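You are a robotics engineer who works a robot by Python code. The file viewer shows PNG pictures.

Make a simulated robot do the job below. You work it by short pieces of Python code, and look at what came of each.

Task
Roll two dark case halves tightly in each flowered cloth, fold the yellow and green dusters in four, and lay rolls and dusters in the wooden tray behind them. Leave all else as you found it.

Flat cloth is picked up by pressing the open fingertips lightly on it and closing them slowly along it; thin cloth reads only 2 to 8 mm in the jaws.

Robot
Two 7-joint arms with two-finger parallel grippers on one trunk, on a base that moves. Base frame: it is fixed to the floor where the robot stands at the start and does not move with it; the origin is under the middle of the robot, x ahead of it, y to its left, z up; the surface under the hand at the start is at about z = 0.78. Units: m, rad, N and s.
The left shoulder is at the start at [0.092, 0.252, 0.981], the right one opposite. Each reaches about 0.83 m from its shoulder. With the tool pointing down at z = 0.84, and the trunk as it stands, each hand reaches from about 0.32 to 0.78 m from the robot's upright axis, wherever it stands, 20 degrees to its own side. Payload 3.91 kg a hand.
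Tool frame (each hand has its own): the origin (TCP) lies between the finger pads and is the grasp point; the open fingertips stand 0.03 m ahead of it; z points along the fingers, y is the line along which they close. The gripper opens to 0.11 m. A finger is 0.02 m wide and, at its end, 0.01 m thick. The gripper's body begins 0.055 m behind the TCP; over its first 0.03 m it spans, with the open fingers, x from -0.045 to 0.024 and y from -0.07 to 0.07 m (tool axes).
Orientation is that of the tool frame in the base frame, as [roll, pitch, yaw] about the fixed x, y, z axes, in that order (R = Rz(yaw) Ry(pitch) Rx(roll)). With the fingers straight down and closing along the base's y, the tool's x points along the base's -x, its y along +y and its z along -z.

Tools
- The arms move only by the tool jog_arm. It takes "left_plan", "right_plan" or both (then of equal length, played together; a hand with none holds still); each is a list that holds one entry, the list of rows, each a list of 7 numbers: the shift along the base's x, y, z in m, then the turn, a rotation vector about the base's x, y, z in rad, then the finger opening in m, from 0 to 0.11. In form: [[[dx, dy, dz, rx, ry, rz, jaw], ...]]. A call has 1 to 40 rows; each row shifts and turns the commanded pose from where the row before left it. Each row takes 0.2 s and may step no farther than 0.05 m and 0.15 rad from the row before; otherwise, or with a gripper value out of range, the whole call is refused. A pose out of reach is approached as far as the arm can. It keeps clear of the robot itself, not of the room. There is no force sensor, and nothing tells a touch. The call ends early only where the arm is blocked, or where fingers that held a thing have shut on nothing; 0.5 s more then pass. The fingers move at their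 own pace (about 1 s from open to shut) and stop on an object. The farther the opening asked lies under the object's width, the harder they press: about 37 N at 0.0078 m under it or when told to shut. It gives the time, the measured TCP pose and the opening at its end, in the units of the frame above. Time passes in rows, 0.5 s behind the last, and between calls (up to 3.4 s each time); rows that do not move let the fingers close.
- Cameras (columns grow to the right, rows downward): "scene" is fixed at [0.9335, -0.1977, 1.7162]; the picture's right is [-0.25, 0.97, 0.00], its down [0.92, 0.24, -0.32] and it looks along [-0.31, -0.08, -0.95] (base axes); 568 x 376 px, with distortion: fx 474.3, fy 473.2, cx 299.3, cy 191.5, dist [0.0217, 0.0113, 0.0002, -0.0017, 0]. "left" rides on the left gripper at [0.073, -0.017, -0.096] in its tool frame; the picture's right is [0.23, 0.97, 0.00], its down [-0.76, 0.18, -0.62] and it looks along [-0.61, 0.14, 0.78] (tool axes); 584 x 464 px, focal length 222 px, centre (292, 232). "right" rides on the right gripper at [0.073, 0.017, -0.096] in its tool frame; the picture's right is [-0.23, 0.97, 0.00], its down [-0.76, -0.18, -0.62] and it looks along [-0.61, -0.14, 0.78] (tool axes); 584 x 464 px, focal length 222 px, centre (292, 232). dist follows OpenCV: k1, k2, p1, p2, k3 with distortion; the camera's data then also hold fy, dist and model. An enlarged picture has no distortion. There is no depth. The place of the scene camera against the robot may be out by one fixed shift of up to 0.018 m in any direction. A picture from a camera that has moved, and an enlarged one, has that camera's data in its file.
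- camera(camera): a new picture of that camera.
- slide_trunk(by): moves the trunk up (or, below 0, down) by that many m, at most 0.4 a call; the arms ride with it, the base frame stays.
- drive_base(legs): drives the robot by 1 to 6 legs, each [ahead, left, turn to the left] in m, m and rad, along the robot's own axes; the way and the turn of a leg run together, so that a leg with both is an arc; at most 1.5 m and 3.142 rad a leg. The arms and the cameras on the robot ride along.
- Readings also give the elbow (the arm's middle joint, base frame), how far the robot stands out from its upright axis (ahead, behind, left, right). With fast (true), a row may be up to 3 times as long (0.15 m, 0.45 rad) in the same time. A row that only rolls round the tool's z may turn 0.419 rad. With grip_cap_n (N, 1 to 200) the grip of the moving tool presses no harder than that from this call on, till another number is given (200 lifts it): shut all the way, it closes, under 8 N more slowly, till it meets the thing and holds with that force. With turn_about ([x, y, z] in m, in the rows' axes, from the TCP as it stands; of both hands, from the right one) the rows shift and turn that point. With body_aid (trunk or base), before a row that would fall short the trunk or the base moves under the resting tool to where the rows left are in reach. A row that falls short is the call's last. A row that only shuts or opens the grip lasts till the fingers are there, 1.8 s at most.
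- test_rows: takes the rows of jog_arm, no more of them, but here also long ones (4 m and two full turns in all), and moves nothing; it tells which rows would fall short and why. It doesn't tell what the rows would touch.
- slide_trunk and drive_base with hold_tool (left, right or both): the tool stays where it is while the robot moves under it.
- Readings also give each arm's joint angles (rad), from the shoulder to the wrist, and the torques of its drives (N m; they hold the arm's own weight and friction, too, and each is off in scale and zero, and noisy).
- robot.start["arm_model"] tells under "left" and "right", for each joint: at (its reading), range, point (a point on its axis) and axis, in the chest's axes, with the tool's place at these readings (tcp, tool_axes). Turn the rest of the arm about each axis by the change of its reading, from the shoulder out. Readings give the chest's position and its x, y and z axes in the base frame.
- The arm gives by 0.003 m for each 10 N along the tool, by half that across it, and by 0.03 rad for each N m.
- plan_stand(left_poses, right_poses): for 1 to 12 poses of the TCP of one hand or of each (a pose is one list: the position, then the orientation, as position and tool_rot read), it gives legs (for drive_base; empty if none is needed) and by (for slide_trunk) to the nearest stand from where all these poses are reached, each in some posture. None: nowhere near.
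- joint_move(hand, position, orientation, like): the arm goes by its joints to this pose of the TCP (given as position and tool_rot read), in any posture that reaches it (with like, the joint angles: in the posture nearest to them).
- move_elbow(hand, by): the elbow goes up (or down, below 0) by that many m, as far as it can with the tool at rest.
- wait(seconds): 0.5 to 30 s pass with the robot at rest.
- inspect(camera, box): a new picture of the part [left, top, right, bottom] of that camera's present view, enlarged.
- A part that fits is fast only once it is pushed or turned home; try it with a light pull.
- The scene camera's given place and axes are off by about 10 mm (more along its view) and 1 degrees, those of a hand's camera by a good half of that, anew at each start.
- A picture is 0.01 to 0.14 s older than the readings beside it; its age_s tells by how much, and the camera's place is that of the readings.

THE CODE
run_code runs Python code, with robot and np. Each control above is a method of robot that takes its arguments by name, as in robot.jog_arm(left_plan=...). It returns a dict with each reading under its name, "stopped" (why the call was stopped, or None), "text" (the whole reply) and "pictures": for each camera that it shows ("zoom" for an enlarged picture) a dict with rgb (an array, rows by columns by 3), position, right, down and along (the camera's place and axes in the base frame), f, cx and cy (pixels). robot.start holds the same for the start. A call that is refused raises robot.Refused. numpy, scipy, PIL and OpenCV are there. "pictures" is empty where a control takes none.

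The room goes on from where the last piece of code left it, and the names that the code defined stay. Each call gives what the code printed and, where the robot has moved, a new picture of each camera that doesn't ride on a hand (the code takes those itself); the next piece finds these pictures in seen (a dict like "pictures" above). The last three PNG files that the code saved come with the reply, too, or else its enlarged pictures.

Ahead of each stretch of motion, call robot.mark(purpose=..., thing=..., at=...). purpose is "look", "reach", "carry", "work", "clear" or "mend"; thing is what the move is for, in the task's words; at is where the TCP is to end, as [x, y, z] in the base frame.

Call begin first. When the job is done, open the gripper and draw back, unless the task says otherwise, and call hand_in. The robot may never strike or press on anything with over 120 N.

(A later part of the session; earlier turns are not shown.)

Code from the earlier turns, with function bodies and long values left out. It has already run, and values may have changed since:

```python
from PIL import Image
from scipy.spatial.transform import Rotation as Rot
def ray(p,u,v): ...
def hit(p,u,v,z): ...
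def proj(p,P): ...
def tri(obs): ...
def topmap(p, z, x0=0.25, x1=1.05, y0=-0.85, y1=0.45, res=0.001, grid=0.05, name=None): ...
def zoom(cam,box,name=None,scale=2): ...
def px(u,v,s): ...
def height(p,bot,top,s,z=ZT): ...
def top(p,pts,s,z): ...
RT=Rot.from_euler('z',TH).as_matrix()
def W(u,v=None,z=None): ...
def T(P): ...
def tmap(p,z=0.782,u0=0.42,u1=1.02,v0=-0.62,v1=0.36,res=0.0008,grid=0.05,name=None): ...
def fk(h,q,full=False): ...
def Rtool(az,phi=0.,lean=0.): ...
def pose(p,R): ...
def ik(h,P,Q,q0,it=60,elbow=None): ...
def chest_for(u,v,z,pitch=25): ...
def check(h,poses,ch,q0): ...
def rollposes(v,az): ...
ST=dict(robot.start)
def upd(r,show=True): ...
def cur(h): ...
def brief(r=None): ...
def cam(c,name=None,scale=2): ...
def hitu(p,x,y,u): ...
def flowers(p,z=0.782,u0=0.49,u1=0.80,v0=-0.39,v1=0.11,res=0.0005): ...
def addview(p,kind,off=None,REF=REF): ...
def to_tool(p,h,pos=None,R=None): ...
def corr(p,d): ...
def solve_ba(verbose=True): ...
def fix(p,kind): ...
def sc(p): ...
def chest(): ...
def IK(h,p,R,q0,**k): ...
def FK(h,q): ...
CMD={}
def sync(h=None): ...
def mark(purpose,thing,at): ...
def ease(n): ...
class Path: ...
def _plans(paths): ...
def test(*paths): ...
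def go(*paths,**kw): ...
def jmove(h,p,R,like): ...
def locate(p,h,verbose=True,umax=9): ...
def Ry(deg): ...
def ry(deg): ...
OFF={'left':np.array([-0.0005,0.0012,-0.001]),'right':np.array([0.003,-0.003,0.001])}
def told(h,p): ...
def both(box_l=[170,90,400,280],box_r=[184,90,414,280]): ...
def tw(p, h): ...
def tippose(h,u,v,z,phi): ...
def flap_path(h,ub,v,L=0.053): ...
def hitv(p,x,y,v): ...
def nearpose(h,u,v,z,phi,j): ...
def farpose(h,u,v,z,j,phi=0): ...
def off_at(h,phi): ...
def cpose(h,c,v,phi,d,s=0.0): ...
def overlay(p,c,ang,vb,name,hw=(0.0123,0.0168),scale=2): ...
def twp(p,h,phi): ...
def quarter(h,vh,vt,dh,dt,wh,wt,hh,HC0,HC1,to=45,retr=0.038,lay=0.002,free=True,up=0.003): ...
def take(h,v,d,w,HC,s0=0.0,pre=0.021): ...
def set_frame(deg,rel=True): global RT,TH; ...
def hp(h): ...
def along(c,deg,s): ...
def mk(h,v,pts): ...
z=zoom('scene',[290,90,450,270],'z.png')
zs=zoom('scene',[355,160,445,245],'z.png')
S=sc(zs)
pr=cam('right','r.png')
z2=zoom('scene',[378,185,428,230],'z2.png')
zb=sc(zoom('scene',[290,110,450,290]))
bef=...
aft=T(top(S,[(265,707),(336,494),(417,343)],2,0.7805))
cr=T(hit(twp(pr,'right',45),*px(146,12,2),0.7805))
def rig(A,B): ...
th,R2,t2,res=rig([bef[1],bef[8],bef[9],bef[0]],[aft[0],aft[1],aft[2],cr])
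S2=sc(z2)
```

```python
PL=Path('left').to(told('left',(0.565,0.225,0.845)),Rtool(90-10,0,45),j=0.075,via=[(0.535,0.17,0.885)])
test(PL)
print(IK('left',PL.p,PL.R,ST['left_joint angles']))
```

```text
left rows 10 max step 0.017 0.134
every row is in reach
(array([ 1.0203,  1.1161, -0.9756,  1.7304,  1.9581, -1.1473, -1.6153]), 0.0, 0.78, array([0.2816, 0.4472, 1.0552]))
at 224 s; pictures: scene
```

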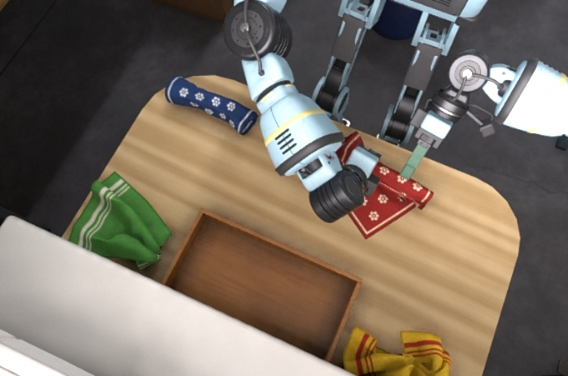

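```python
mark('mend','red roll',PL.p)
r=go(PL)
pl=cam('left','l.png')
a=zoom('left',[200,130,380,270],'a.png')
z=zoom('scene',[320,120,450,250],'z.png')
```

```text
dev left [ 0.0003 -0.0008  0.0012] 0.002
t 226.5 stopped None
  left [0.5678 0.2234 0.8468] z [ 0.   -0.71 -0.71] x [ 0.17  0.7  -0.69] jaw 0.0748 q [ 1.57  1.17 -1.69  1.74  2.22 -0.93 -1.75]
  right [0.5798 0.0231 0.829 ] z [-0.71  0.   -0.71] x [-0. -1. -0.] jaw 0.027 q [ 1.46 -0.14 -1.42  0.83  1.76 -1.75 -0.45]
at 226 s; pictures: scene, l.png, a.png, z.png
```

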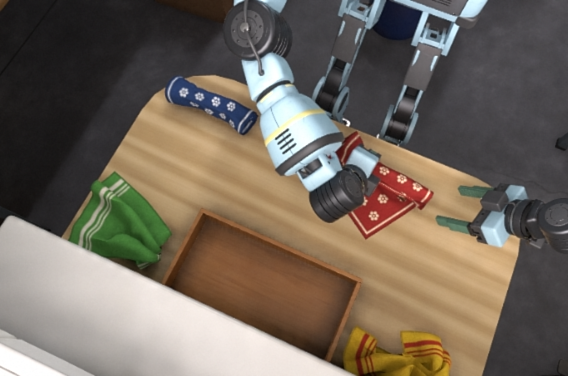

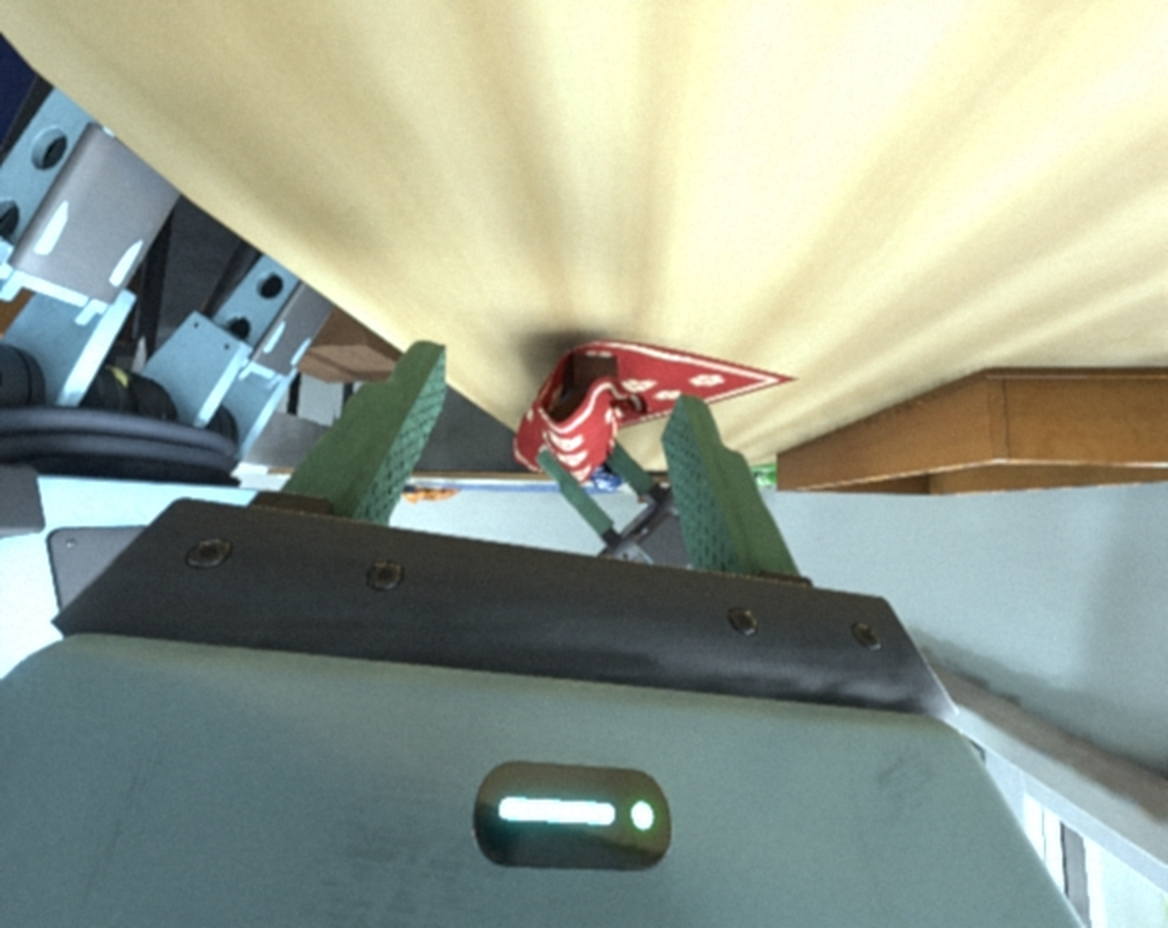

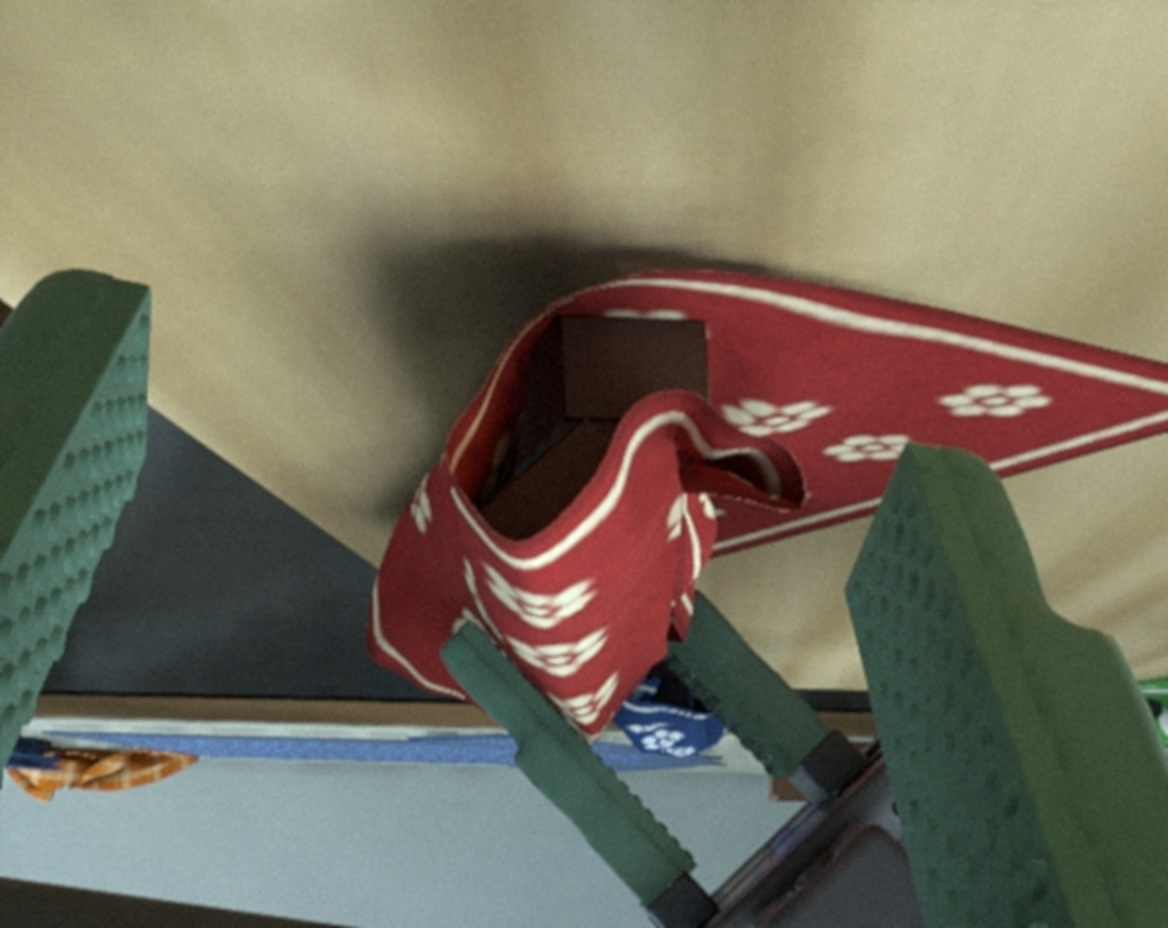

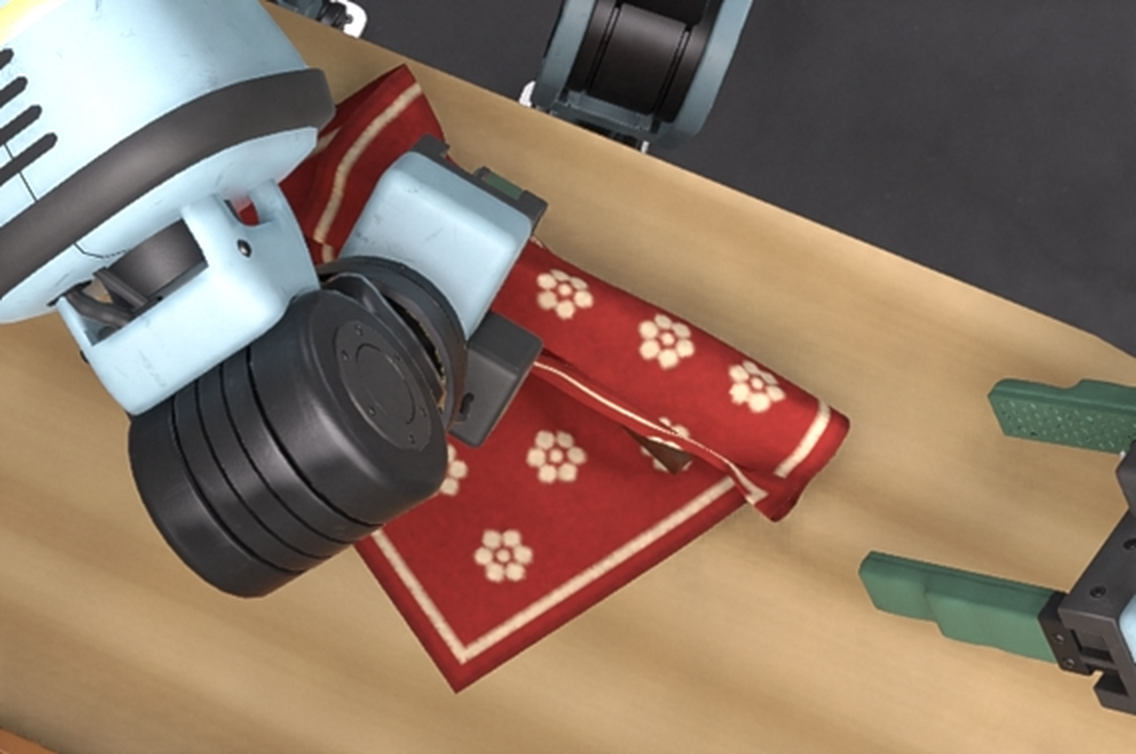

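```python
a=zoom('left',[255,165,335,230])
im=(np.clip((a['rgb']/255.)**0.5,0,1)*255).astype(np.uint8)
Image.fromarray(im).resize((im.shape[1]*2,im.shape[0]*2),Image.LANCZOS).save('a.png')
A=tw(a,'left'); print(T(A['position']))
```

```text
[0.5672 0.3465 0.8625]
at 226 s; pictures: a.png
```

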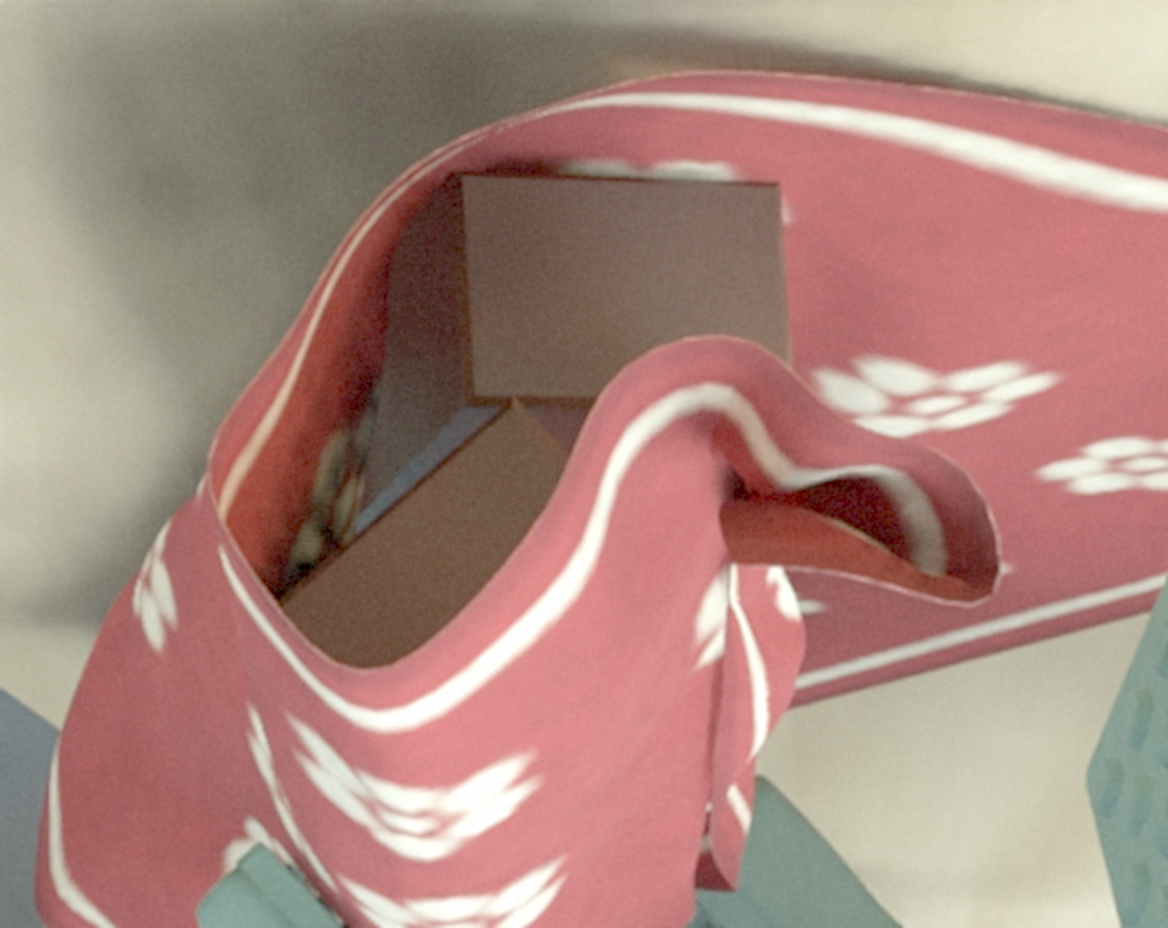

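```python
from scipy.optimize import least_squares
def boxpt(x,l): return W(x[:3]+Rot.from_euler('yxz',x[3:6]).as_matrix()@np.array(l))
hw,hl,hh=0.01225,0.0727,0.0167
def P2(cam_,X): return (proj(cam_,X)+.5)*2-.5
def dline(cam_,X0,X1,q):
    a_,b_=P2(cam_,X0),P2(cam_,X1); d=(b_-a_)/np.linalg.norm(b_-a_); e=np.array(q)-a_; return d[0]*e[1]-d[1]*e[0]
def resid(x,flat=False):
    A_=dict(A); A_['position']=A['position']+W(x[6:9])
    r=[]
    for l,q in [((-hw,hl,0),(460,173)),((hw,hl,0),(779,183)),((-hw,hl,hh),(470,402))]: r+=list((P2(A_,boxpt(x,l))-q)/3)
    r.append(dline(A_,boxpt(x,(-hw,hl,hh)),boxpt(x,(-hw,hl-0.05,hh)),(352,520))/3)
    r.append(dline(A_,boxpt(x,(hw,hl,0)),boxpt(x,(hw,hl,hh)),(791,360))/3)
    r+=list((P2(S2,boxpt(x,(hw,hl,0)))-(583,285))/3)
    r.append(dline(S2,boxpt(x,(hw,hl,0)),boxpt(x,(hw,hl-0.05,0)),(403,120))/3)
    r+=list(x[6:9]/0.002)
    r.append((T(boxpt(x,(0,hl,0)))[2]-0.781)/0.001)
    if flat: r+=[x[3]/0.005,x[4]/0.005]
    return np.array(r)
for flat in (False,True):
    s=least_squares(resid,[0.56,0.06,0.781,0,0,-0.25,0,0,0],args=(flat,)); x=s.x
    print(np.round(x[:3],4),np.round(np.degrees(x[3:6]),1),np.round(x[6:],4),np.round(s.fun,1))
    print(' ends',np.round(T(boxpt(x,(0,hl,0))),4),np.round(T(boxpt(x,(0,-hl,0))),4))
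XL=x.copy()
A_=dict(A); A_['position']=A['position']+W(x[6:9])
for vv in (0.130,0.138): print([np.round(hitv(A_,*px(*q,2),vv),4) for q in [(515,400),(280,605),(567,460)]])
```

```text
[0.5614 0.0578 0.7807] [  5.3   0.5 -13.6] [-0.0019  0.0022 -0.0005] [-1.  -0.4  0.5  0.2  0.1  0.3 -0.1  0.3 -0.4  0.2 -0.2 -0.9  1.1 -0.3
  0.3]
 ends [0.5786 0.1285 0.7813] [ 0.5443 -0.0128  0.78  ]
[0.5633 0.0571 0.7814] [  1.2  -0.  -12. ] [-0.0025  0.0024 -0.0006] [ 0.8 -2.5  3.2  5.  -3.4 -2.6  0.4 -0.9  0.2 -0.5  0.8 -1.2  1.2 -0.3
  0.4  4.2 -0. ]
 ends [0.5785 0.1282 0.7814] [ 0.5482 -0.014   0.7814]
[array([0.5708, 0.13  , 0.7984]), array([0.5547, 0.13  , 0.8138]), array([0.5746, 0.13  , 0.8026])]
[array([0.5706, 0.138 , 0.8007]), array([0.5551, 0.138 , 0.8156]), array([0.5742, 0.138 , 0.8048])]
at 226 s; pictures: none, as the robot has not moved
```

```python
def Rzd(d): return Rot.from_euler('z',np.radians(d)).as_matrix()
G0=np.array([0.5508,0.0141,0]); 
def hinge(phi,psi,lean,xE,zE,vl=0.0,G=None,yaw=-13.6):
    G=G0 if G is None else G
    R=Rzd(psi)@Rtool(-90,phi,lean); RTab=RT.T@R
    E=G+Rzd(yaw)@np.array([xE,vl,0])+[0,0,zE]
    ydir=RTab[:,1]*np.sign(RTab[0,1])
    p=E-ydir*0.0135-RTab[:,2]*0.032
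    return told('right',p),R
print(hinge(45,0,0,0.0179,0.798,0.0104)[0],CMD['right'][0])
steps=[(42,-2,-2,0.019,0.7995,0.0095),(37,-5,-4.5,0.019,0.800,0.008),(30,-8,-6.7,0.018,0.7995,0.0065),(23,-11,-6.7,0.0165,0.798,0.0045),(16,-13,-6.7,0.0150,0.7965,0.0032),(11,-13.6,-6.7,0.0135,0.7955,0.003)]
PR=Path('right')
for s_ in steps: PR.add(*hinge(*s_))
PR.hold(1)
print(np.round([q[0] for q in PR.pts],4))
test(PR)
mark('mend','dark case half',PR.p)
r=go(PR,grip_cap_n=34)
def bright(a,name,g=0.55):
    im=(np.clip((a['rgb']/255.)**g,0,1)*255).astype(np.uint8)
    Image.fromarray(im).resize((im.shape[1]*2,im.shape[0]*2),Image.LANCZOS).save(name)
a=zoom('left',[245,160,345,240]); bright(a,'a.png')
b=zoom('right',[184,90,414,280],'b.png')
z=zoom('scene',[320,120,450,250],'z.png')
```

```text
[0.5798 0.0231 0.829 ] [0.5798 0.0231 0.8284]
[[0.5789 0.0204 0.8311]
 [0.5754 0.0172 0.8324]
 [0.5696 0.015  0.8326]
 [0.5633 0.014  0.8313]
 [0.5573 0.014  0.8296]
 [0.5529 0.015  0.8281]
 [0.5529 0.015  0.8281]]
right rows 7 max step 0.006 0.146
every row is in reach
t 228.0 stopped None
  left [0.5676 0.2234 0.8468] z [ 0.   -0.71 -0.71] x [ 0.17  0.7  -0.69] jaw 0.0748 q [ 1.57  1.18 -1.69  1.74  2.22 -0.93 -1.75]
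  right [0.5531 0.015  0.8285] z [-0.16  0.16 -0.97] x [-0.26 -0.96 -0.11] jaw 0.0269 q [ 1.52  0.13 -1.59  1.64  1.28 -1.36  0.33]
at 228 s; pictures: scene, a.png, b.png, z.png
```

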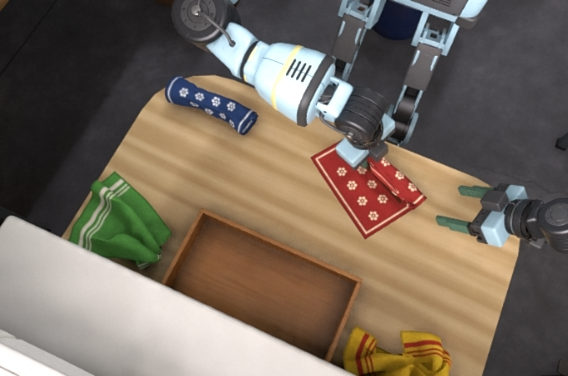

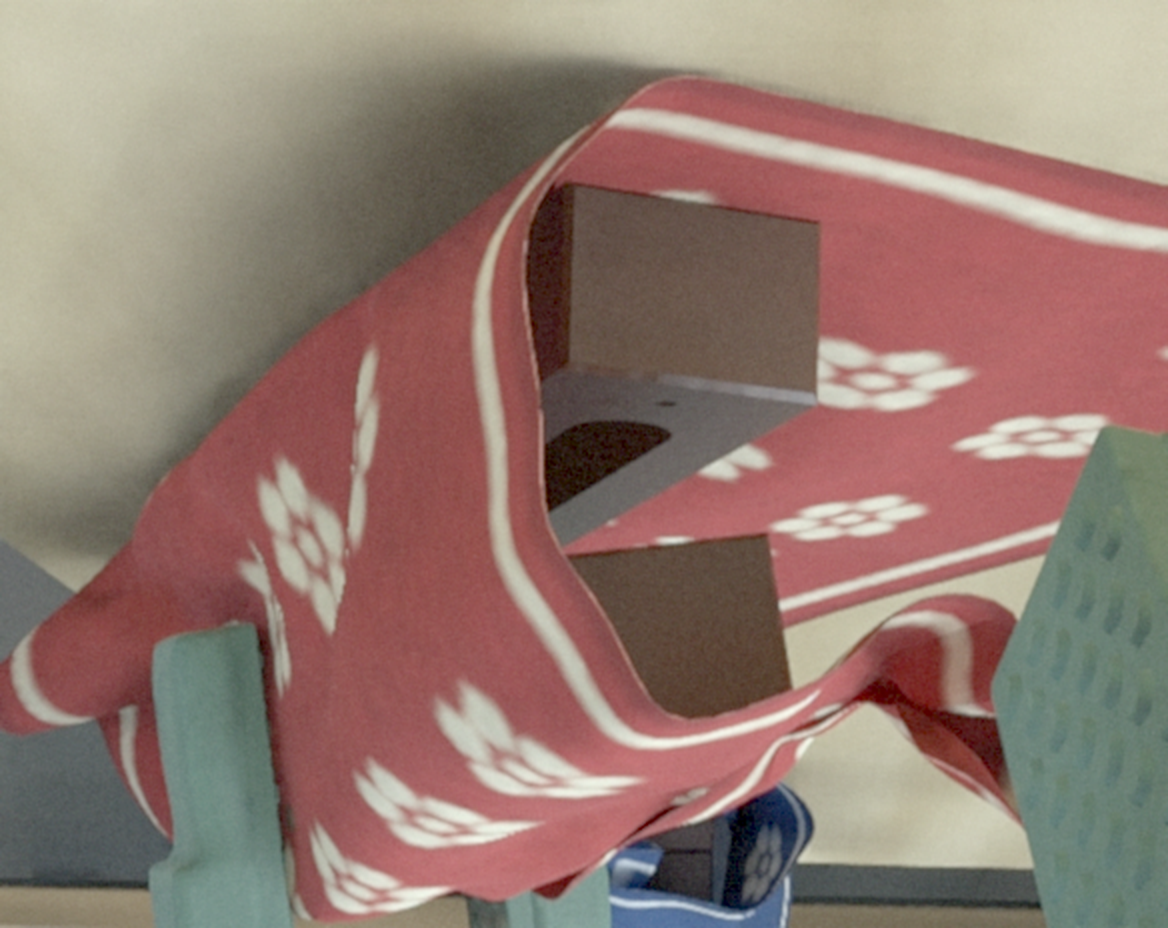

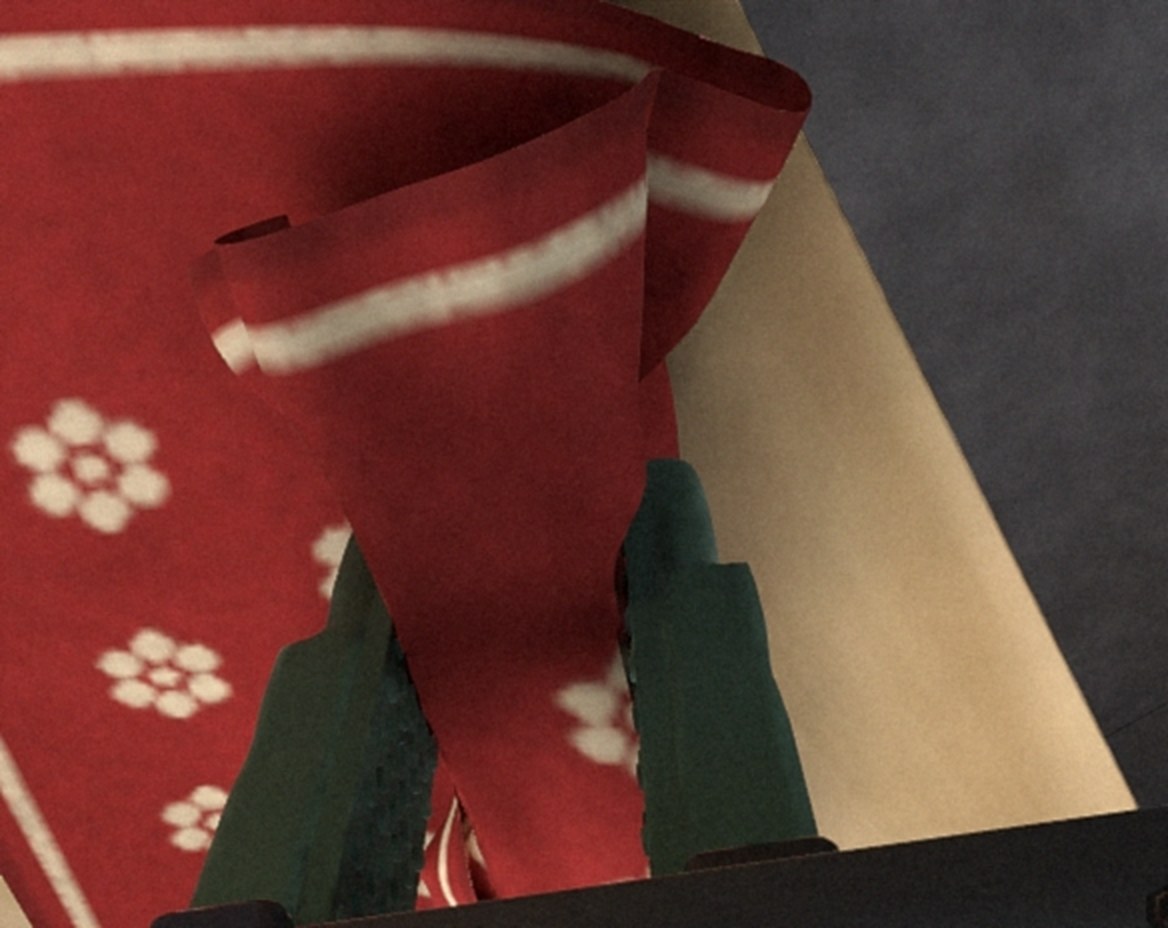

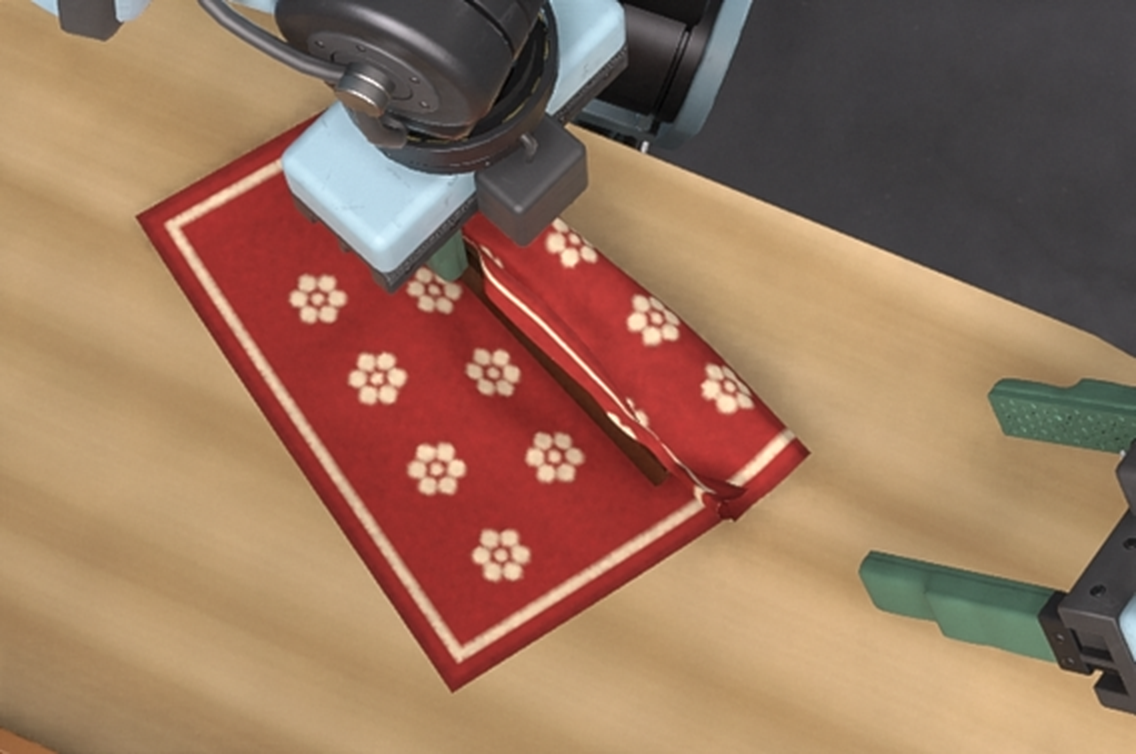

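```python
A=tw(a,'left'); S3=sc(zoom('scene',[365,155,415,210],'z.png'))
Sz=sc(z)
def resid2(x):
    A_=dict(A); A_['position']=A['position']+W(x[6:9])
    r=[]
    for l,q in [((-hw,hl,0),(573,183)),((hw,hl,0),(819,222)),((hw,hl,hh),(816,397)),((-hw,hl,hh),(570,364))]: r+=list((P2(A_,boxpt(x,l))-q)/3)
    r.append(dline(A_,boxpt(x,(hw,hl,hh)),boxpt(x,(hw,hl-0.05,hh)),(570,543))/4)
    r+=list((P2(Sz,boxpt(x,(hw,hl,0)))-(660,485))/2)
    r.append(dline(Sz,boxpt(x,(hw,hl,0)),boxpt(x,(hw,hl-0.05,0)),(466,282))/2)
    r+=list(x[6:9]/0.002)
    r.append((T(boxpt(x,(0,hl,0)))[2]-0.781)/0.001)
    return np.array(r)
s=least_squares(resid2,XL); x=s.x; XL2=x.copy()
print(np.round(x[:3],4),np.round(np.degrees(x[3:6]),1),np.round(x[6:],4),np.round(s.fun,1))
print(' ends',np.round(T(boxpt(x,(0,hl,0))),4),np.round(T(boxpt(x,(0,-hl,0))),4),'front top left',np.round(T(boxpt(x,(hw,hl,hh))),4),'grip pt',np.round(T(boxpt(x,(0,-0.045,0))),4))
A_=dict(A); A_['position']=A['position']+W(x[6:9])
for vv in (0.120,0.125,0.130): print([np.round(hitv(A_,*px(*q,2),vv),4) for q in [(767,533),(570,555),(790,690)]])
print('near fingertip inner corner', [np.round(hitv(A_,*px(255,622,2),vv),4) for vv in (0.03,)])
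p_,R_=cur('right'); Rt=RT.T@R_
for sy in (-1,1): print('pred tip corner',np.round(p_+OFF['right']+Rt@np.array([-0.01,sy*0.0135,0.03]),4))
```

```text
[0.5643 0.0559 0.7813] [  0.2  -0.3 -17.4] [-0.002   0.0026  0.0009] [-0.6 -0.3  0.6 -0.3  0.9  0.3 -1.   0.4 -0.1 -0.8  0.3 -0.4 -1.   1.3
  0.4 -0. ]
 ends [0.586  0.1253 0.781 ] [ 0.5425 -0.0135  0.7817] front top left [0.5978 0.1217 0.7977] grip pt [0.5508 0.013  0.7816]
[array([0.5935, 0.12  , 0.81  ]), array([0.5756, 0.12  , 0.8127]), array([0.5959, 0.12  , 0.8244])]
[array([0.5929, 0.125 , 0.8111]), array([0.5754, 0.125 , 0.8138]), array([0.5952, 0.125 , 0.8252])]
[array([0.5923, 0.13  , 0.8123]), array([0.5751, 0.13  , 0.8149]), array([0.5945, 0.13  , 0.8261])]
near fingertip inner corner [array([0.5405, 0.03  , 0.8029])]
pred tip corner [0.5676 0.0231 0.799 ]
pred tip corner [0.5419 0.0294 0.8042]
at 228 s; pictures: z.png
```

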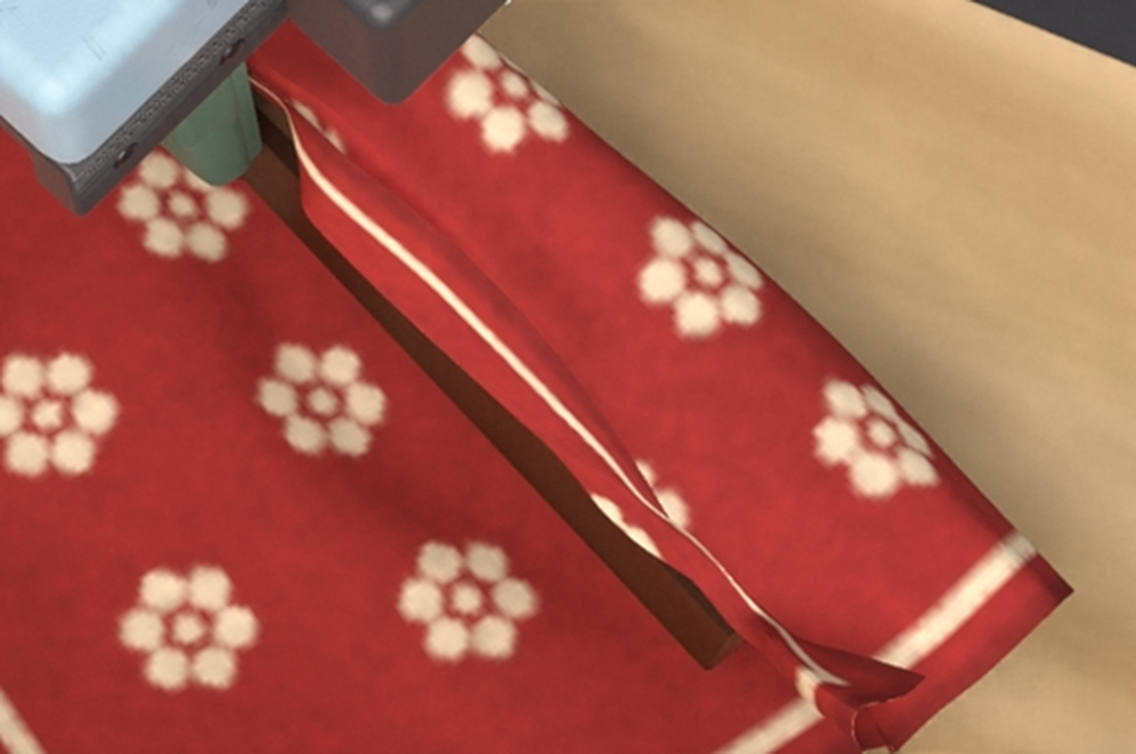

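```python
G1=np.array([0.5508,0.013,0])
steps=[(6,-16,-6.7,0.0122,0.795,0.002),(2,-17.4,-6.7,0.0117,0.7935,0.001),(0,-17.4,-6.7,0.0117,0.790,0.001),(0,-17.4,-6.7,0.0122,0.787,0.001),(0,-17.4,-6.7,0.0125,0.785,0.001)]
PR=Path('right')
for s_ in steps: PR.add(*hinge(*s_,G=G1,yaw=-17.4))
PR.hold(1)
print(np.round([q[0] for q in PR.pts],4))
mark('mend','dark case half',PR.p)
r=go(PR)
a=zoom('left',[245,160,345,240]); bright(a,'a.png')
b=zoom('right',[184,90,414,280],'b.png')
z=zoom('scene',[320,120,450,250],'z.png')
```

```text
[[0.5484 0.0135 0.8268]
 [0.5454 0.0136 0.8245]
 [0.5444 0.014  0.8206]
 [0.5448 0.0138 0.8176]
 [0.5451 0.0137 0.8156]
 [0.5451 0.0137 0.8156]]
t 230.2 stopped None
  left [0.5676 0.2232 0.8468] z [ 0.   -0.71 -0.71] x [ 0.17  0.7  -0.69] jaw 0.0748 q [ 1.57  1.17 -1.69  1.74  2.22 -0.93 -1.75]
  right [0.5447 0.0141 0.8157] z [ 0.04  0.11 -0.99] x [-0.3  -0.95 -0.12] jaw 0.0269 q [ 1.54  0.09 -1.69  1.72  1.07 -1.39  0.56]
at 230 s; pictures: scene, a.png, b.png, z.png
```

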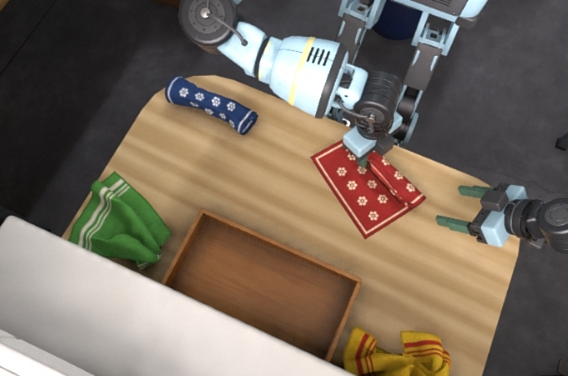

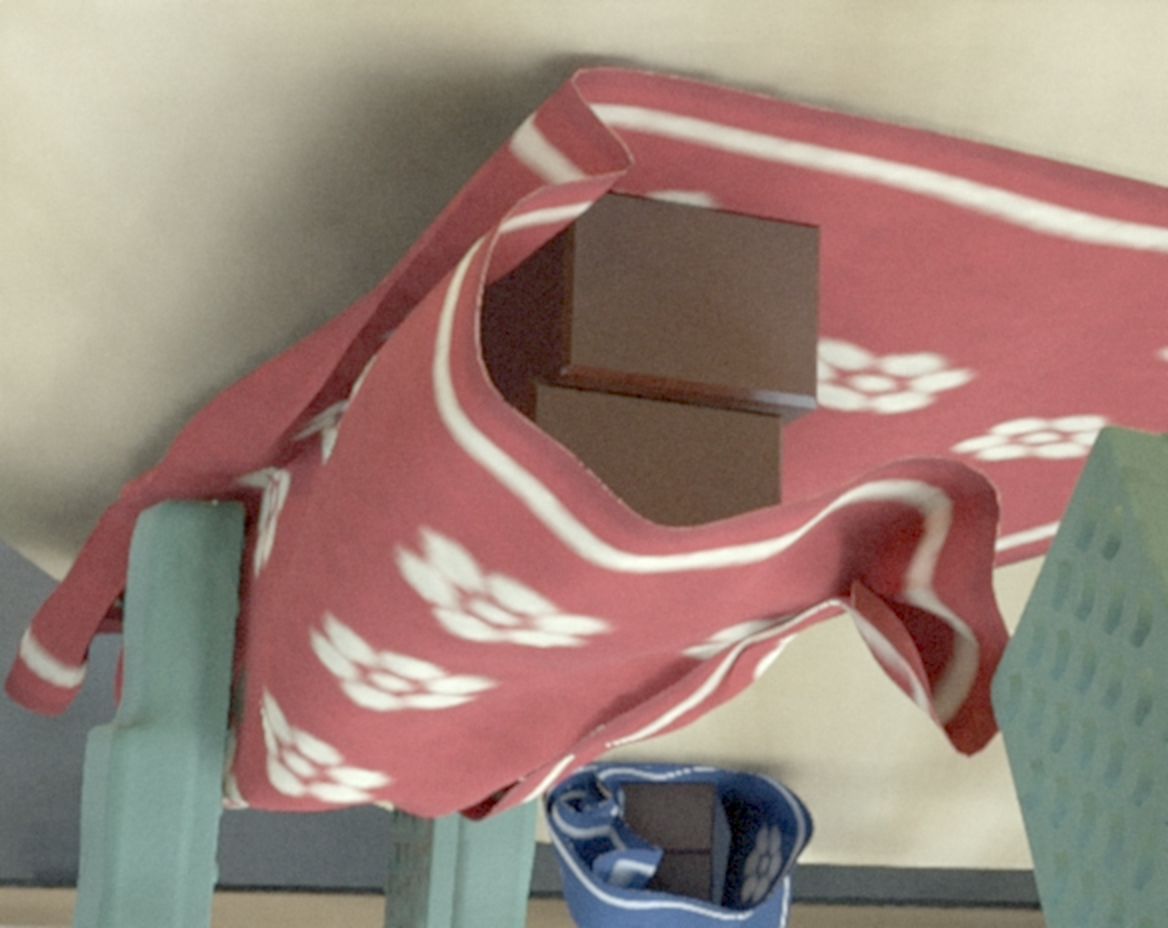

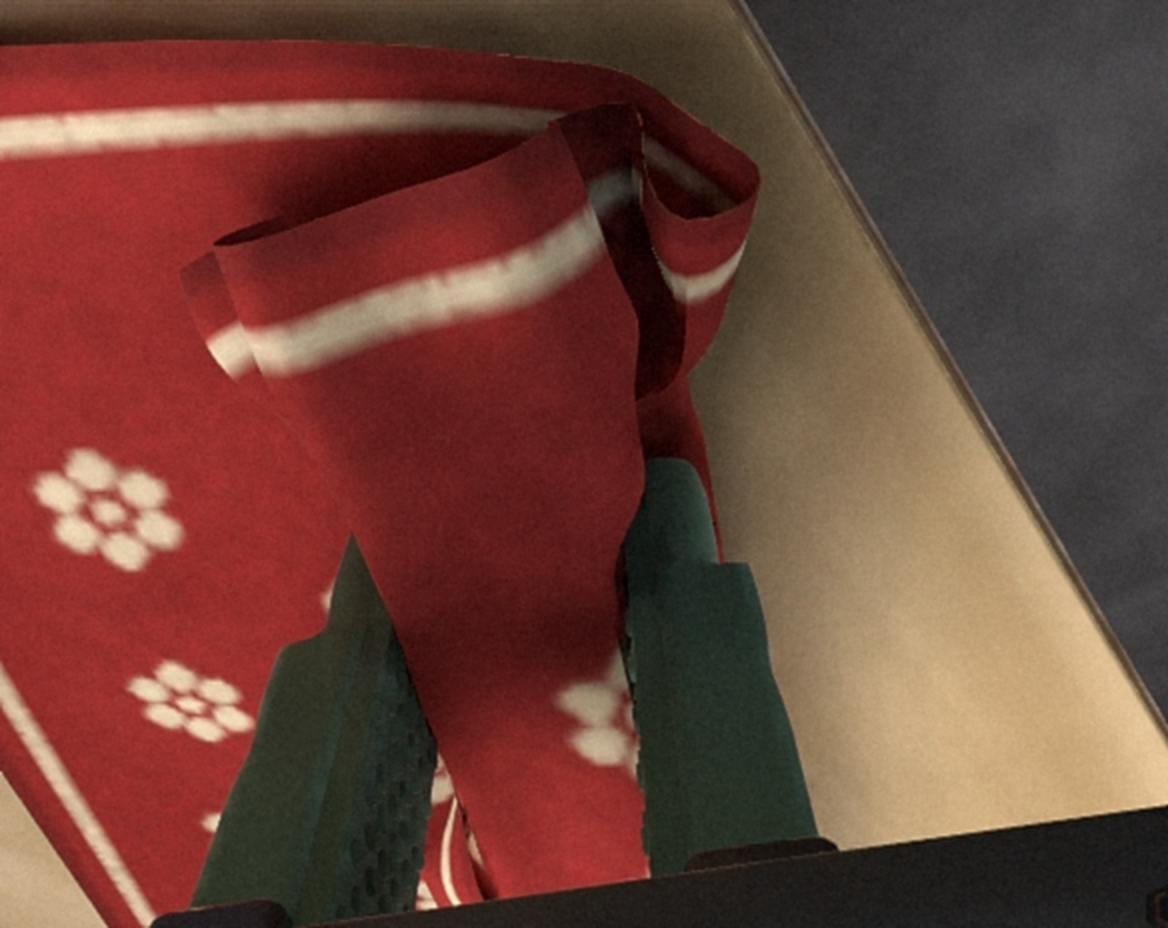

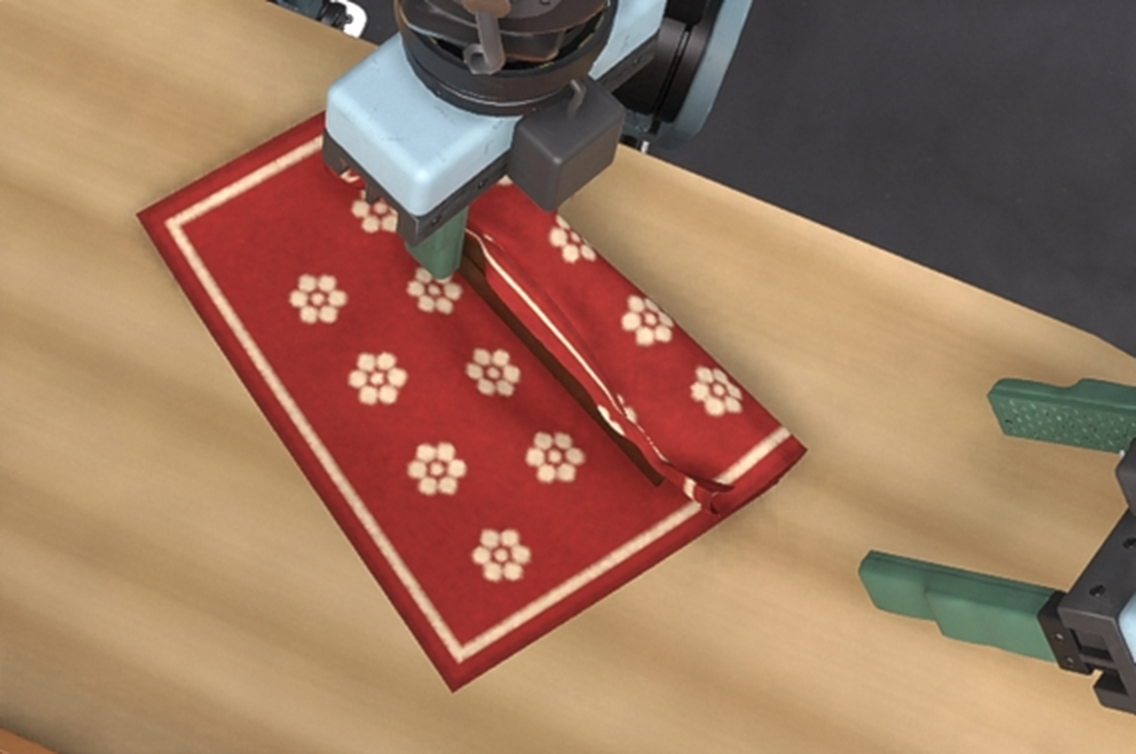

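```python
def se2(x,y,deg):
    c_,s_=np.cos(np.radians(deg)),np.sin(np.radians(deg)); return np.array([[c_,-s_,x],[s_,c_,y],[0,0,1.]])
def unse2(M): return M[0,2],M[1,2],np.degrees(np.arctan2(M[1,0],M[0,0]))
F=se2(0,0,-8.6)   # old frame -> table frame
pR=CMD['right'][0].copy(); 
Gtrue=np.array([0.5508,0.0138])+Rzd(-17.4)[:2,:2]@np.array([-0.001,0])
S0=F@se2(Gtrue[0],Gtrue[1],-15.7)@se2(0,0.045,0)
C0=F@se2(0.5375,0.0628,-25.8)
set_frame(-9.7)
print('stack',unse2(S0),'cloth',unse2(C0),'rel',unse2(np.linalg.inv(S0)@C0))
pR=CMD['right'][0].copy(); RR0=CMD['right'][1].copy()
HR=np.linalg.inv(S0)@np.array([pR[0],pR[1],1.])
def leftpress(C,z,lean=12):
    q=C@np.array([0.100,0.072,1.]); yaw=unse2(C)[2]
    R=Rzd(yaw)@Rtool(90,0,lean); tip=np.array([q[0],q[1],z])
    return told('left',tip-(RT.T@R)[:,2]*0.032),R
p1,R1=leftpress(C0,0.7826+0.012); p2,_=leftpress(C0,0.7826-0.0015)
PL=Path('left').to(p1,R1,j=0.036,via=[CMD['left'][0]+[0.02,-0.01,0.04],p1+[0,0.0,0.05]])
PL.to(p2,n=3).hold(1)
print(np.round([q[0] for q in PL.pts],3)); test(PL)
S1=(0.578,-0.040,0.0); rel0=unse2(np.linalg.inv(S0)@C0); s0=unse2(S0)
def drag(n=12,rel1=(-0.001,0,0)):
    PL=Path('left'); PR=Path('right')
    for f in ease(n):
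        S=se2(*[a_+(b_-a_)*f for a_,b_ in zip(s0,S1)]); g=min(1,f*1.25)
        C=S@se2(*[a_+(b_-a_)*g for a_,b_ in zip(rel0,rel1)])
        PL.add(*leftpress(C,0.7826-0.0015)); q=S@HR
        PR.add((q[0],q[1],pR[2]+0.0005),Rzd(unse2(S)[2]-s0[2])@RR0)
    return PL,PR
DL,DR=drag(); print(IK('left',DL.p,DL.R,ST['left_joint angles']),IK('right',DR.p,DR.R,ST['right_joint angles']))
```

```text
stack (np.float64(0.5642899545111446), np.float64(-0.027267710514962407), np.float64(-24.3)) cloth (np.float64(0.5408473743810305), np.float64(-0.018281346371241902), np.float64(-34.4)) rel (np.float64(-0.025063662220170202), np.float64(-0.001456756600666631), np.float64(-10.099999999999994))
[[ 0.604  0.128  0.858]
 [ 0.617  0.106  0.867]
 [ 0.632  0.076  0.871]
 [ 0.646  0.045  0.868]
 [ 0.659  0.016  0.859]
 [ 0.668 -0.005  0.843]
 [ 0.67  -0.011  0.827]
 [ 0.67  -0.011  0.823]
 [ 0.67  -0.011  0.817]
 [ 0.67  -0.011  0.813]
 [ 0.67  -0.011  0.813]]
left rows 11 max step 0.035 0.117
every row is in reach
(array([ 1.4724,  0.6958, -1.4302,  1.6175,  1.3245, -1.25  , -0.673 ]), 0.0, 0.76, array([0.4764, 0.302 , 1.0571])) (array([ 1.5438,  0.1479, -1.6419,  1.6482,  1.1537, -1.3608, -0.0107]), 0.0, 0.55, array([ 0.5333, -0.4122,  1.0454]))
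at 230 s; pictures: scene
```

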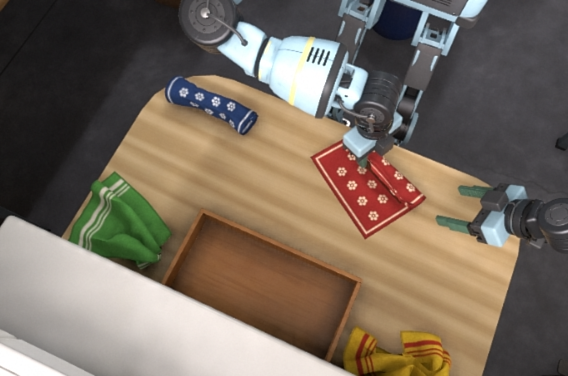

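```python
mark('mend','red flowered cloth',PL.p)
r=go(PL)
if not r['bad']:
    DL,DR=drag(); 
    mark('mend','red flowered cloth',DL.p)
    r=go(DL,DR)
a=zoom('left',[100,90,400,290],'a.png')
b=zoom('right',[184,90,414,280],'b.png')
z=zoom('scene',[290,110,450,270],'z.png')
```

```text
dev left [-0.0003 -0.0009  0.0022] 0.004
t 232.9 stopped None
  left [ 0.6698 -0.0119  0.8152] z [-0.11 -0.17 -0.98] x [ 0.55  0.81 -0.2 ] jaw 0.0337 q [ 1.78  0.52 -1.87  1.53  1.64 -1.1  -1.2 ]
  right [ 0.5411 -0.0676  0.8157] z [ 0.05  0.11 -0.99] x [-0.44 -0.89 -0.12] jaw 0.0267 q [ 1.54  0.09 -1.69  1.72  1.07 -1.38  0.56]
  dev left [ 0.     -0.0012  0.0021] 0.005
t 236.1 stopped None
  left [0.6793 0.0363 0.8151] z [ 0.   -0.21 -0.98] x [ 0.01  0.98 -0.21] jaw 0.0364 q [ 1.8   0.67 -1.9   1.62  1.55 -0.98 -0.63]
  right [ 0.5735 -0.0862  0.8163] z [ 0.    0.12 -0.99] x [-0.03 -0.99 -0.12] jaw 0.0269 q [ 1.6   0.14 -1.7   1.65  1.2  -1.31  0.01]
at 236 s; pictures: scene, a.png, b.png, z.png
```

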